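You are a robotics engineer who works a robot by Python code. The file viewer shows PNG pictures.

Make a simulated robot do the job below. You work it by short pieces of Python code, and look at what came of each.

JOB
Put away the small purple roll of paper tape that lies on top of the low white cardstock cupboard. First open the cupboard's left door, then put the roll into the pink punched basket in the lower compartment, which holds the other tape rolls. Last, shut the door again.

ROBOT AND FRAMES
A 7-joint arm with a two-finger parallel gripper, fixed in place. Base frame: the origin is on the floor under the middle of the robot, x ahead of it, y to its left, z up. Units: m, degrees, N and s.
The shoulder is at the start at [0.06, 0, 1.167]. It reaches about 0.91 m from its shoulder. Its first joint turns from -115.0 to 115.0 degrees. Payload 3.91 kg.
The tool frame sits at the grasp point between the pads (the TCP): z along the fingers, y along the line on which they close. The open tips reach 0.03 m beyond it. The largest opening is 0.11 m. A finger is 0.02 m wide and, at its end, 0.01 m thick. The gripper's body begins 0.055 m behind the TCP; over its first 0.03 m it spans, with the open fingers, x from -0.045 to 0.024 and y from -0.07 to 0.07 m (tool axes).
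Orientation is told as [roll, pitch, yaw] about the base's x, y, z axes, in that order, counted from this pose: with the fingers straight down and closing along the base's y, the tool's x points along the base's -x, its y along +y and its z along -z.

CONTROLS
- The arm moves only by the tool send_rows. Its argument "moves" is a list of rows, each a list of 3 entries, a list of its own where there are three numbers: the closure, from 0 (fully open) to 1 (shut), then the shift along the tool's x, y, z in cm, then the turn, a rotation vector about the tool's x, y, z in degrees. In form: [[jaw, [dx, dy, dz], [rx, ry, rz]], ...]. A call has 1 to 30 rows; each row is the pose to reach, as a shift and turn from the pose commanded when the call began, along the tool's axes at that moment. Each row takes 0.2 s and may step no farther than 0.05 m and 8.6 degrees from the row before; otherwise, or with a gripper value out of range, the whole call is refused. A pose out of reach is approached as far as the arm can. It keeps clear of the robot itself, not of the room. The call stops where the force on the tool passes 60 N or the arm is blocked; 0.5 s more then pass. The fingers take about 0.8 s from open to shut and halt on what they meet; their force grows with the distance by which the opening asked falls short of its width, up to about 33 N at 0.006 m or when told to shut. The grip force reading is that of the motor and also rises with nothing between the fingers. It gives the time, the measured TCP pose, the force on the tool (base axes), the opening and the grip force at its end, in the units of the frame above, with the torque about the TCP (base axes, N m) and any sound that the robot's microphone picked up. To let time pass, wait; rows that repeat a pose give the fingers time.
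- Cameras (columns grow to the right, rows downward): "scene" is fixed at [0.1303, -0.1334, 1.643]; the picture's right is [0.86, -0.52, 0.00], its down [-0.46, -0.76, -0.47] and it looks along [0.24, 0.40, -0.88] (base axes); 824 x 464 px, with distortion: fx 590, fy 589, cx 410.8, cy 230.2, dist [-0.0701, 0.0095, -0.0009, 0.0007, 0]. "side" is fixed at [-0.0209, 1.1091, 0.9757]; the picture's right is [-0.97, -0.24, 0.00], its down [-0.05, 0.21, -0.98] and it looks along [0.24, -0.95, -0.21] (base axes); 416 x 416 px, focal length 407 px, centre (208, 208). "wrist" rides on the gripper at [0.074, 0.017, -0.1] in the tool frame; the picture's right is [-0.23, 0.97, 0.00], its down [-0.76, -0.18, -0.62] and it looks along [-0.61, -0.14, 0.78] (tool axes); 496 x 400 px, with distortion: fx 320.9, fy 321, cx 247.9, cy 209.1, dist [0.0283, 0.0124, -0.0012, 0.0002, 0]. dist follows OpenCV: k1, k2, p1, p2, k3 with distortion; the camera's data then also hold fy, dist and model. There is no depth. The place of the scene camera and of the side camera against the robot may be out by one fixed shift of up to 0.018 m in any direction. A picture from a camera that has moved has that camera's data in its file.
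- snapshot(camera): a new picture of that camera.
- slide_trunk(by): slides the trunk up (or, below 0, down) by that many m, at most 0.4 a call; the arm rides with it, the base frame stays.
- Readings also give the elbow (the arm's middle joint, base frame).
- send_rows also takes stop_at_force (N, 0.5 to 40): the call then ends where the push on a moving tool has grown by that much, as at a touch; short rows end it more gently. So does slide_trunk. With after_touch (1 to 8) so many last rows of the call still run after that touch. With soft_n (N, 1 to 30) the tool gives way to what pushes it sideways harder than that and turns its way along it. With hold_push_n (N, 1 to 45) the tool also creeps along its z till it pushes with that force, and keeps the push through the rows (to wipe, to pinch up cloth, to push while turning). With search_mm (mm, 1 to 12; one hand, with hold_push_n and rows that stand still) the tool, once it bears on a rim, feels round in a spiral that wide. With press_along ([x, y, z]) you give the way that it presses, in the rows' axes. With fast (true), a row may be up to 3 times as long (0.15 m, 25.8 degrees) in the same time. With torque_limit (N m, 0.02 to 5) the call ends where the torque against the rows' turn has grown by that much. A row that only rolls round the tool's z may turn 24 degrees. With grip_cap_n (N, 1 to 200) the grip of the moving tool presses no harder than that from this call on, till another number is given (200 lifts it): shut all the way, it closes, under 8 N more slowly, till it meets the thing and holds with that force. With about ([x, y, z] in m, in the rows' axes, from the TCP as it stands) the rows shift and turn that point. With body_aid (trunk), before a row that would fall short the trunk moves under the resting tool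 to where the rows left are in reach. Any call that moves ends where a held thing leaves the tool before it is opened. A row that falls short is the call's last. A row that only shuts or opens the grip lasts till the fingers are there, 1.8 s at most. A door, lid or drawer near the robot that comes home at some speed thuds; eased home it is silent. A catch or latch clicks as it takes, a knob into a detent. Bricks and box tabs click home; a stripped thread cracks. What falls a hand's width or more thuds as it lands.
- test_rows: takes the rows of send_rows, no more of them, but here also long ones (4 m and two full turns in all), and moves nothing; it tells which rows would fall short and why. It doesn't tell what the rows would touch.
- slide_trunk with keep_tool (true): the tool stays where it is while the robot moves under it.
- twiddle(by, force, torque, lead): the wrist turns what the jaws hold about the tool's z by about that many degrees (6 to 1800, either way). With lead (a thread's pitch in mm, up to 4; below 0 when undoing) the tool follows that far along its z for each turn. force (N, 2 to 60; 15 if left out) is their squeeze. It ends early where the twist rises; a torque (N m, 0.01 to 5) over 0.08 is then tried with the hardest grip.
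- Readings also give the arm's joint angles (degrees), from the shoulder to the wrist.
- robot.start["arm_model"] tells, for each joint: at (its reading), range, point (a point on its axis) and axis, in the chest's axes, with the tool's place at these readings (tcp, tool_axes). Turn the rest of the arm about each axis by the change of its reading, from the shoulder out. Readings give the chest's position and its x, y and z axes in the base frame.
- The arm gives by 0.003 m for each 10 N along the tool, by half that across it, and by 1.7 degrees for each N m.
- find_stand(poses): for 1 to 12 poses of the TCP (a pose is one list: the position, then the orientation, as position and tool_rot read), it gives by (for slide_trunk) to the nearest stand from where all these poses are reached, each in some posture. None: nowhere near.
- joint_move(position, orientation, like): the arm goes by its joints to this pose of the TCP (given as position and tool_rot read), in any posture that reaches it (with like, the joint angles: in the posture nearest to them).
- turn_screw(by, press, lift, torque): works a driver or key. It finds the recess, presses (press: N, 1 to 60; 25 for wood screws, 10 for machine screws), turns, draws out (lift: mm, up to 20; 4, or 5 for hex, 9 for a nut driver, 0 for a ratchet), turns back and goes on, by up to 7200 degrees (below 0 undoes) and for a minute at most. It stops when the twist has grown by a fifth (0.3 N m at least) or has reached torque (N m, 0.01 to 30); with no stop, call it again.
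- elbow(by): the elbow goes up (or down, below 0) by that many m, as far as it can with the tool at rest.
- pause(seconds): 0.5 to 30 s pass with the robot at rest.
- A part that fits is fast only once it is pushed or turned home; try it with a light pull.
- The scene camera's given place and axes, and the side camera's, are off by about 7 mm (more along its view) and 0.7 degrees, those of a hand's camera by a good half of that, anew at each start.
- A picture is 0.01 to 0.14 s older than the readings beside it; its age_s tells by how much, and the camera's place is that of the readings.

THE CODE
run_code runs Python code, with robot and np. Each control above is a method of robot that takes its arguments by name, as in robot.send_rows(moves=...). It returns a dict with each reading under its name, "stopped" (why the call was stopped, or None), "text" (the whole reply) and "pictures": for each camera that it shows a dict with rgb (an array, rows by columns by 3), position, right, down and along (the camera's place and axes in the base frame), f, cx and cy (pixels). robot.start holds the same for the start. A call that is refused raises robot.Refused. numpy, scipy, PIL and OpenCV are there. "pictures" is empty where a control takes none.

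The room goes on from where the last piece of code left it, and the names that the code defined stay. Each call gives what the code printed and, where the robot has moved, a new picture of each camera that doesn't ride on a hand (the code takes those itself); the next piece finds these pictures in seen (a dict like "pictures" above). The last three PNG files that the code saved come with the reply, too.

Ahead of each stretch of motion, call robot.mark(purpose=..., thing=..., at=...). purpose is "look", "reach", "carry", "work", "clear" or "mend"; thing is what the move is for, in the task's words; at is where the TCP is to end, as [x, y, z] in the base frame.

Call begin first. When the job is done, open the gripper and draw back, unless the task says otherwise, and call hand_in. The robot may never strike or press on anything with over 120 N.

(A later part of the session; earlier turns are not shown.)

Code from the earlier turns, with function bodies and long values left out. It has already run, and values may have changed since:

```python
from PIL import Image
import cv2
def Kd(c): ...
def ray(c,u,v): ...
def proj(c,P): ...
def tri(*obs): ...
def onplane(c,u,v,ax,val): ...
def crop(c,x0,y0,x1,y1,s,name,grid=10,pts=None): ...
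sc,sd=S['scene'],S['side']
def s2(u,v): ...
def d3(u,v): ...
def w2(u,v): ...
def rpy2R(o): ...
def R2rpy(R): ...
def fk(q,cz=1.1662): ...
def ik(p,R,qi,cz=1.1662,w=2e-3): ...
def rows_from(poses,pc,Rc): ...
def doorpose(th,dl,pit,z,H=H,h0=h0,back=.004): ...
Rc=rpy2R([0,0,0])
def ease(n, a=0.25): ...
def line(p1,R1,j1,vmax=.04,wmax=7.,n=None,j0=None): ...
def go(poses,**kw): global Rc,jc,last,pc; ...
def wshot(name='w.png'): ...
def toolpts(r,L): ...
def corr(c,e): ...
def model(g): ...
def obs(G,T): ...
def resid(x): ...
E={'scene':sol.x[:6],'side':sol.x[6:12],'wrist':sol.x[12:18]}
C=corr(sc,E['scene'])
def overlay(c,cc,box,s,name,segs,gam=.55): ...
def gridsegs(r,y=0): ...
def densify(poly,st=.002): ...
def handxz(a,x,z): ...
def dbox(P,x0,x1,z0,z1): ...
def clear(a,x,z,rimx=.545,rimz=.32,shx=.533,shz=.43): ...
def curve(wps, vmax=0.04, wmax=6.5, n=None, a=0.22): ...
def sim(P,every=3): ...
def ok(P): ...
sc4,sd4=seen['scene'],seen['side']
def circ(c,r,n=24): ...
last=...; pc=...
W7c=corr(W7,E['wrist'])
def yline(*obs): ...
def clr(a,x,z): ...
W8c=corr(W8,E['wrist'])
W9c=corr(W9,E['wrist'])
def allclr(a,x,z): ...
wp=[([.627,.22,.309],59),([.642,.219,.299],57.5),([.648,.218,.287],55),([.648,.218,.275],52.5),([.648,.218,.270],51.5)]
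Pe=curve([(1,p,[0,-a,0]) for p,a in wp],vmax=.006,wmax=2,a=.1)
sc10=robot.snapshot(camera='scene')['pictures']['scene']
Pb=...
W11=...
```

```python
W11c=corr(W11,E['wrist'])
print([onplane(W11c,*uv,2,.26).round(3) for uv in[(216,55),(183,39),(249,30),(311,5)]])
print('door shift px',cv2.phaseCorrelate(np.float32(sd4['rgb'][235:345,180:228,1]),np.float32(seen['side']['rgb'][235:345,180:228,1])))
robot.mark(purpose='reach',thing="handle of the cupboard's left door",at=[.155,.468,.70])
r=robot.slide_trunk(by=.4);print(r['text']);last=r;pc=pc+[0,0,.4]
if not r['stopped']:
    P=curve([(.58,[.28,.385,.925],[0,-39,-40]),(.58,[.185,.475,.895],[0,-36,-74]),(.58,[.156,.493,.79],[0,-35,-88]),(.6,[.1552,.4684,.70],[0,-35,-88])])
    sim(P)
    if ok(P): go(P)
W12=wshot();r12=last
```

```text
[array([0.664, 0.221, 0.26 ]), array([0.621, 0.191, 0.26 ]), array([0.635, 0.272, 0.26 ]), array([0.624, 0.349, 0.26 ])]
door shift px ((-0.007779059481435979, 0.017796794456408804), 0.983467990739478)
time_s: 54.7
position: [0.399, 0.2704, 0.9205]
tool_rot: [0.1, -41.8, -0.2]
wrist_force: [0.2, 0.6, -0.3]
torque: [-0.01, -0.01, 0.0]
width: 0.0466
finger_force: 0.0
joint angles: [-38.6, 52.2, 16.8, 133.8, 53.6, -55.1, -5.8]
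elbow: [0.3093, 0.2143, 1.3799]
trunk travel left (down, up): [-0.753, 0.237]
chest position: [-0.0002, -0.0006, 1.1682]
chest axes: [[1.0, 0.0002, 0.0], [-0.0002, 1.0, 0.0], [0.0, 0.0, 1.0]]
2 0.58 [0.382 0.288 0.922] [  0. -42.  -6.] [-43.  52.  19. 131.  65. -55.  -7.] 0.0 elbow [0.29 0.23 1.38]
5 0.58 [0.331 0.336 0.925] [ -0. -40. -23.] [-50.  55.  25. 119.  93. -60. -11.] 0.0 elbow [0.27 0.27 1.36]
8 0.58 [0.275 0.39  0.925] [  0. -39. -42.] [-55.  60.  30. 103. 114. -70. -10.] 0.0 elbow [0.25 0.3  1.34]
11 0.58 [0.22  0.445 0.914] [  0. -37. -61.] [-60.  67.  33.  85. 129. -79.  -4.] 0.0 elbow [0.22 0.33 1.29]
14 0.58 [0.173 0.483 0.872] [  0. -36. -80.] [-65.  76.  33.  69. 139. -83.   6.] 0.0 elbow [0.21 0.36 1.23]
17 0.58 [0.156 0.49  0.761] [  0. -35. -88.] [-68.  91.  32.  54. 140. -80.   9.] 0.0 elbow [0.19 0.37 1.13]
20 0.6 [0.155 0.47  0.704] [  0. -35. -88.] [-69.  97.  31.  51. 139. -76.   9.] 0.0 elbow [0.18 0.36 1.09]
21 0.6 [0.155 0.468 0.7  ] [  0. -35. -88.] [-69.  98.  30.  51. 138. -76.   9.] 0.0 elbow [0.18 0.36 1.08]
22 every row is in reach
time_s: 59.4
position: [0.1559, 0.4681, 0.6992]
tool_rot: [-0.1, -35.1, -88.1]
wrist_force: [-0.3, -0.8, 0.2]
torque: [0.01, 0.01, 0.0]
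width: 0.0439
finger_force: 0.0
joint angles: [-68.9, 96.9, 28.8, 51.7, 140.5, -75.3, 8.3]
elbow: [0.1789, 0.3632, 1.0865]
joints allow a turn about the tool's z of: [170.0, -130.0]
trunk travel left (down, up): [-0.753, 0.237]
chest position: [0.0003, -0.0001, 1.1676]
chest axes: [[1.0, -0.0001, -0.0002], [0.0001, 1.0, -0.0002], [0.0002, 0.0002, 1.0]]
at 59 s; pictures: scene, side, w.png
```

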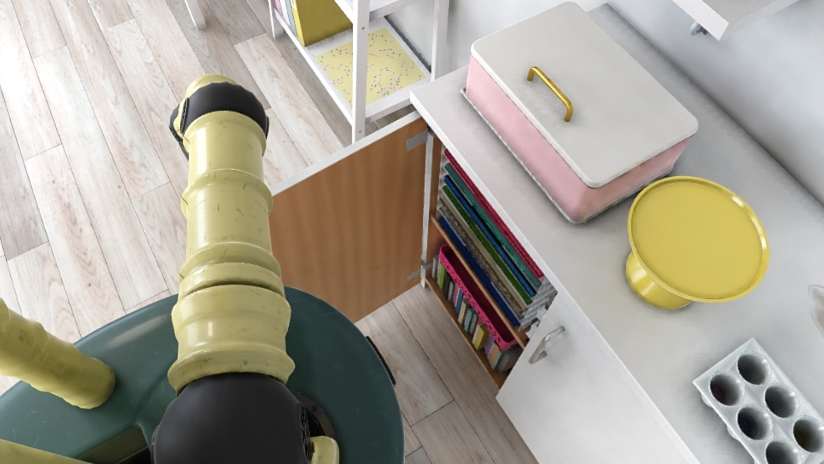

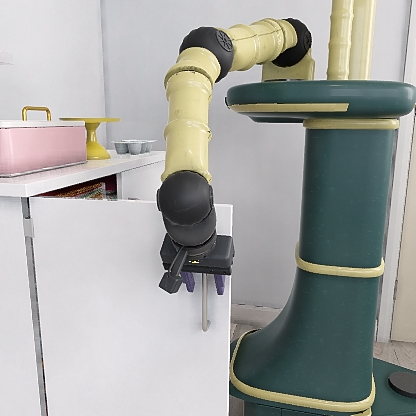

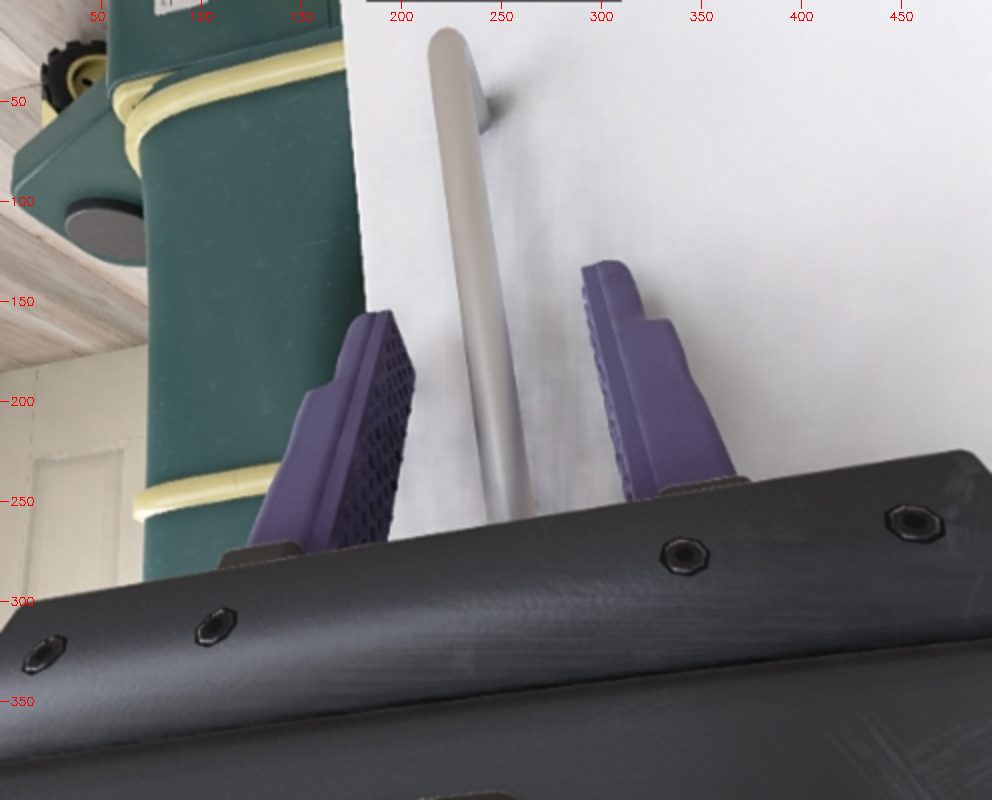

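```python
H2=np.array([.5103,.4441]);h2=np.array([.4767,.0900])
print(doorpose(88,0,-35,.70,H2,h2,back=.003)[0],pc)
t=(np.arange(29)+.5)/29;v=np.minimum(1,np.minimum(t/.2,((1-t)/.4)**1.2));s=np.cumsum(v)/v.sum()
P=[(1,pc,Rc)]+[(1,)+doorpose(88-88.2*k,0,-35,.70,H2,h2,back=.003) for k in s]
if ok(P):
    robot.mark(purpose='work',thing="the cupboard's left door",at=P[-1][1].tolist())
    go(P,grip_cap_n=200)
W13=wshot();r13=last
```

```text
[0.1551 0.4683 0.7   ] [0.1552 0.4684 0.7   ]
30 every row is in reach
time_s: 66.0
position: [0.4729, 0.0909, 0.7013]
tool_rot: [-0.1, -34.5, 0.0]
wrist_force: [0.1, 7.9, 5.7]
torque: [0.14, 0.12, -0.04]
width: 0.0101
finger_force: 32.6
joint angles: [-41.6, 88.7, -23.0, 118.2, 1.6, -52.1, 45.0]
elbow: [0.36, 0.2487, 1.1423]
joints allow a turn about the tool's z of: [230.0, -60.0]
trunk travel left (down, up): [-0.753, 0.237]
chest position: [-0.0001, 0.0002, 1.1689]
chest axes: [[1.0, 0.0, 0.0001], [0.0, 1.0, -0.0005], [-0.0001, 0.0005, 1.0]]
heard: click
at 66 s; pictures: scene, side, w.png
```

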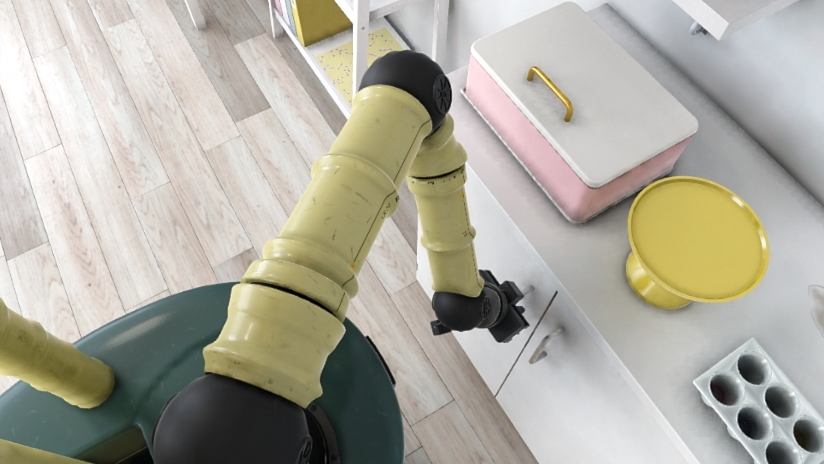

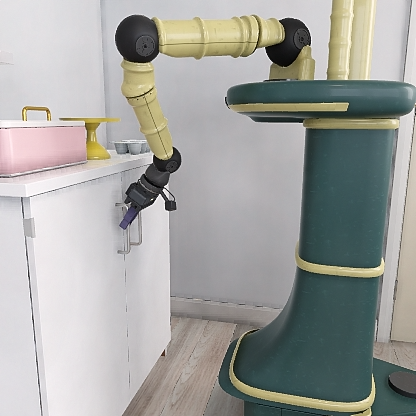

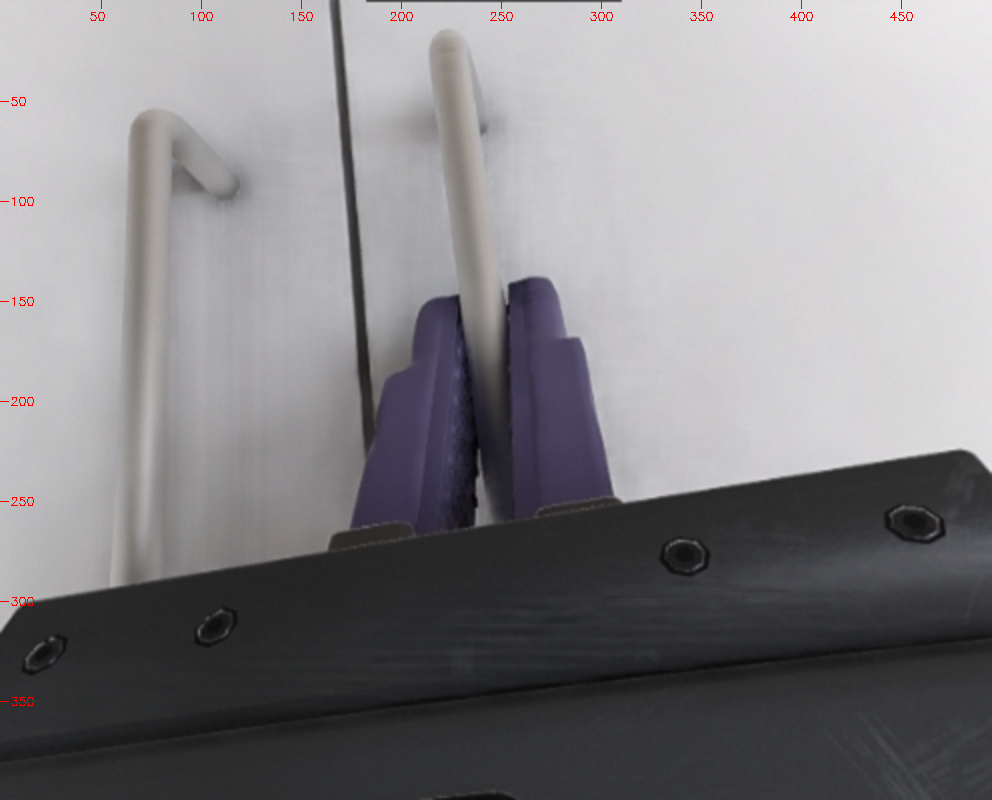

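```python
jc=.6
P=[(.6,pc,Rc)]+curve([(.5,[.425,.095,.735],[0,-35,0]),(0,[.36,.19,.80],[0,-30,0])],vmax=.03)
if ok(P):
    robot.mark(purpose='clear',thing="handle of the cupboard's left door",at=[.36,.19,.80])
    go(P)
W14=wshot()
scE=robot.snapshot(camera='scene')['pictures']['scene'];sdE=robot.snapshot(camera='side')['pictures']['side']
print('handle shift scene',cv2.phaseCorrelate(np.float32(sc['rgb'][278:332,496:545,1]),np.float32(scE['rgb'][278:332,496:545,1])))
print('handle shift side',cv2.phaseCorrelate(np.float32(sd['rgb'][200:260,108:134,1]),np.float32(sdE['rgb'][200:260,108:134,1])))
Image.fromarray(np.hstack([sc['rgb'][180:410,470:600],scE['rgb'][180:410,470:600]])).resize((1040,920),Image.BICUBIC).save('a.png')
```

```text
10 every row is in reach
time_s: 69.5
position: [0.3593, 0.1896, 0.8003]
tool_rot: [0.1, -30.0, -0.1]
wrist_force: [0.5, -0.5, 0.6]
torque: [0.01, 0.03, 0.01]
width: 0.1102
finger_force: 0.0
joint angles: [-59.1, 70.4, -15.0, 137.3, 14.7, -45.3, 44.2]
elbow: [0.2626, 0.3204, 1.2618]
joints allow a turn about the tool's z of: [230.0, -170.0]
trunk travel left (down, up): [-0.753, 0.237]
chest position: [0.0002, 0.0005, 1.167]
chest axes: [[1.0, 0.0002, -0.0001], [-0.0002, 1.0, -0.0001], [0.0001, 0.0001, 1.0]]
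handle shift scene ((0.09817888843386768, 0.09870124096827482), 0.9776462480756971)
handle shift side ((0.4103065892444331, 0.05797749066474367), 0.970401335645605)
at 70 s; pictures: scene, side, w.png, a.png
```

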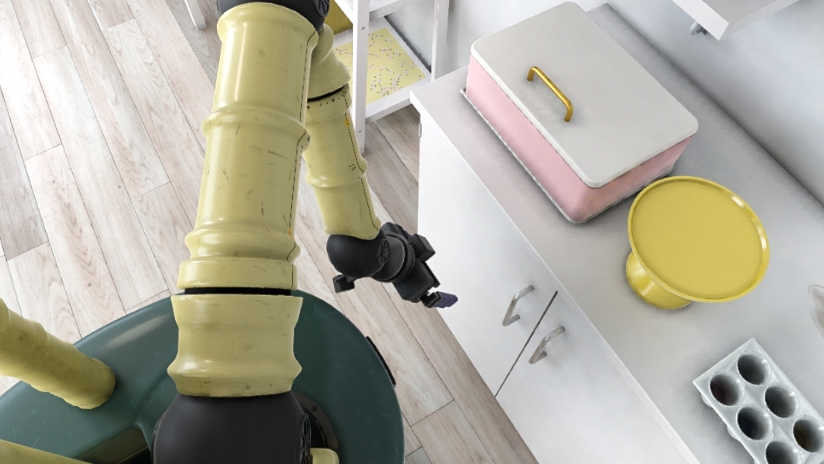

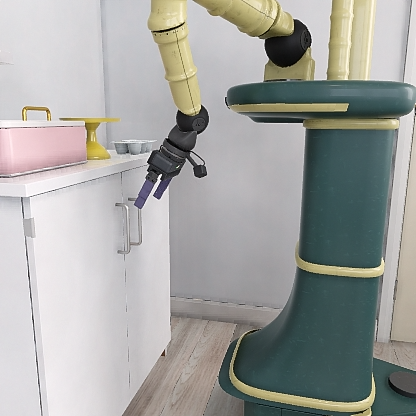

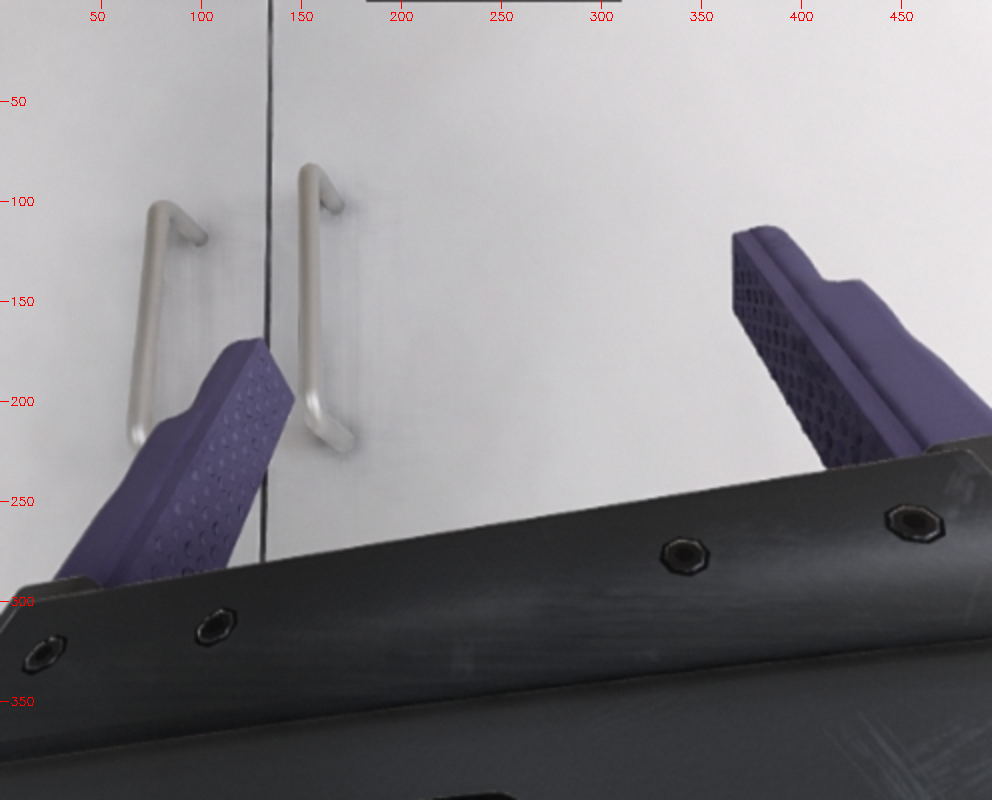

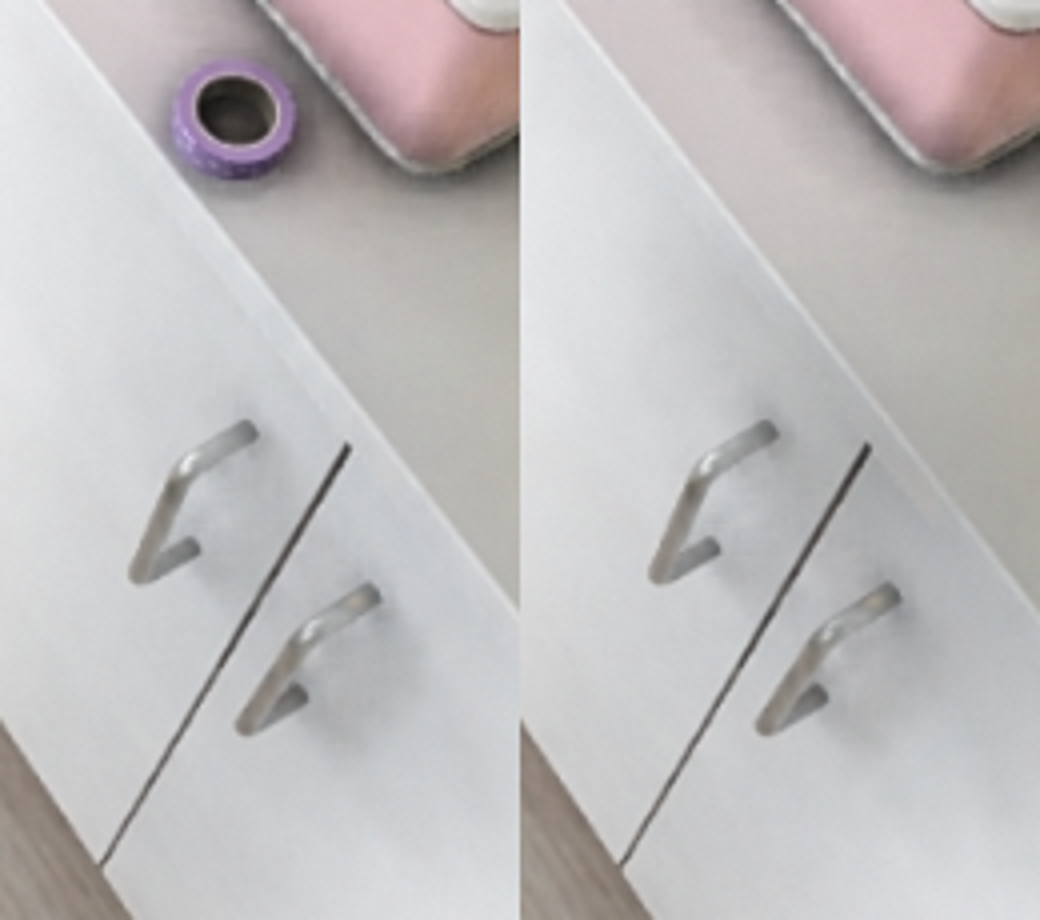

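Request:
hand_in()

```text
Handed in.
```

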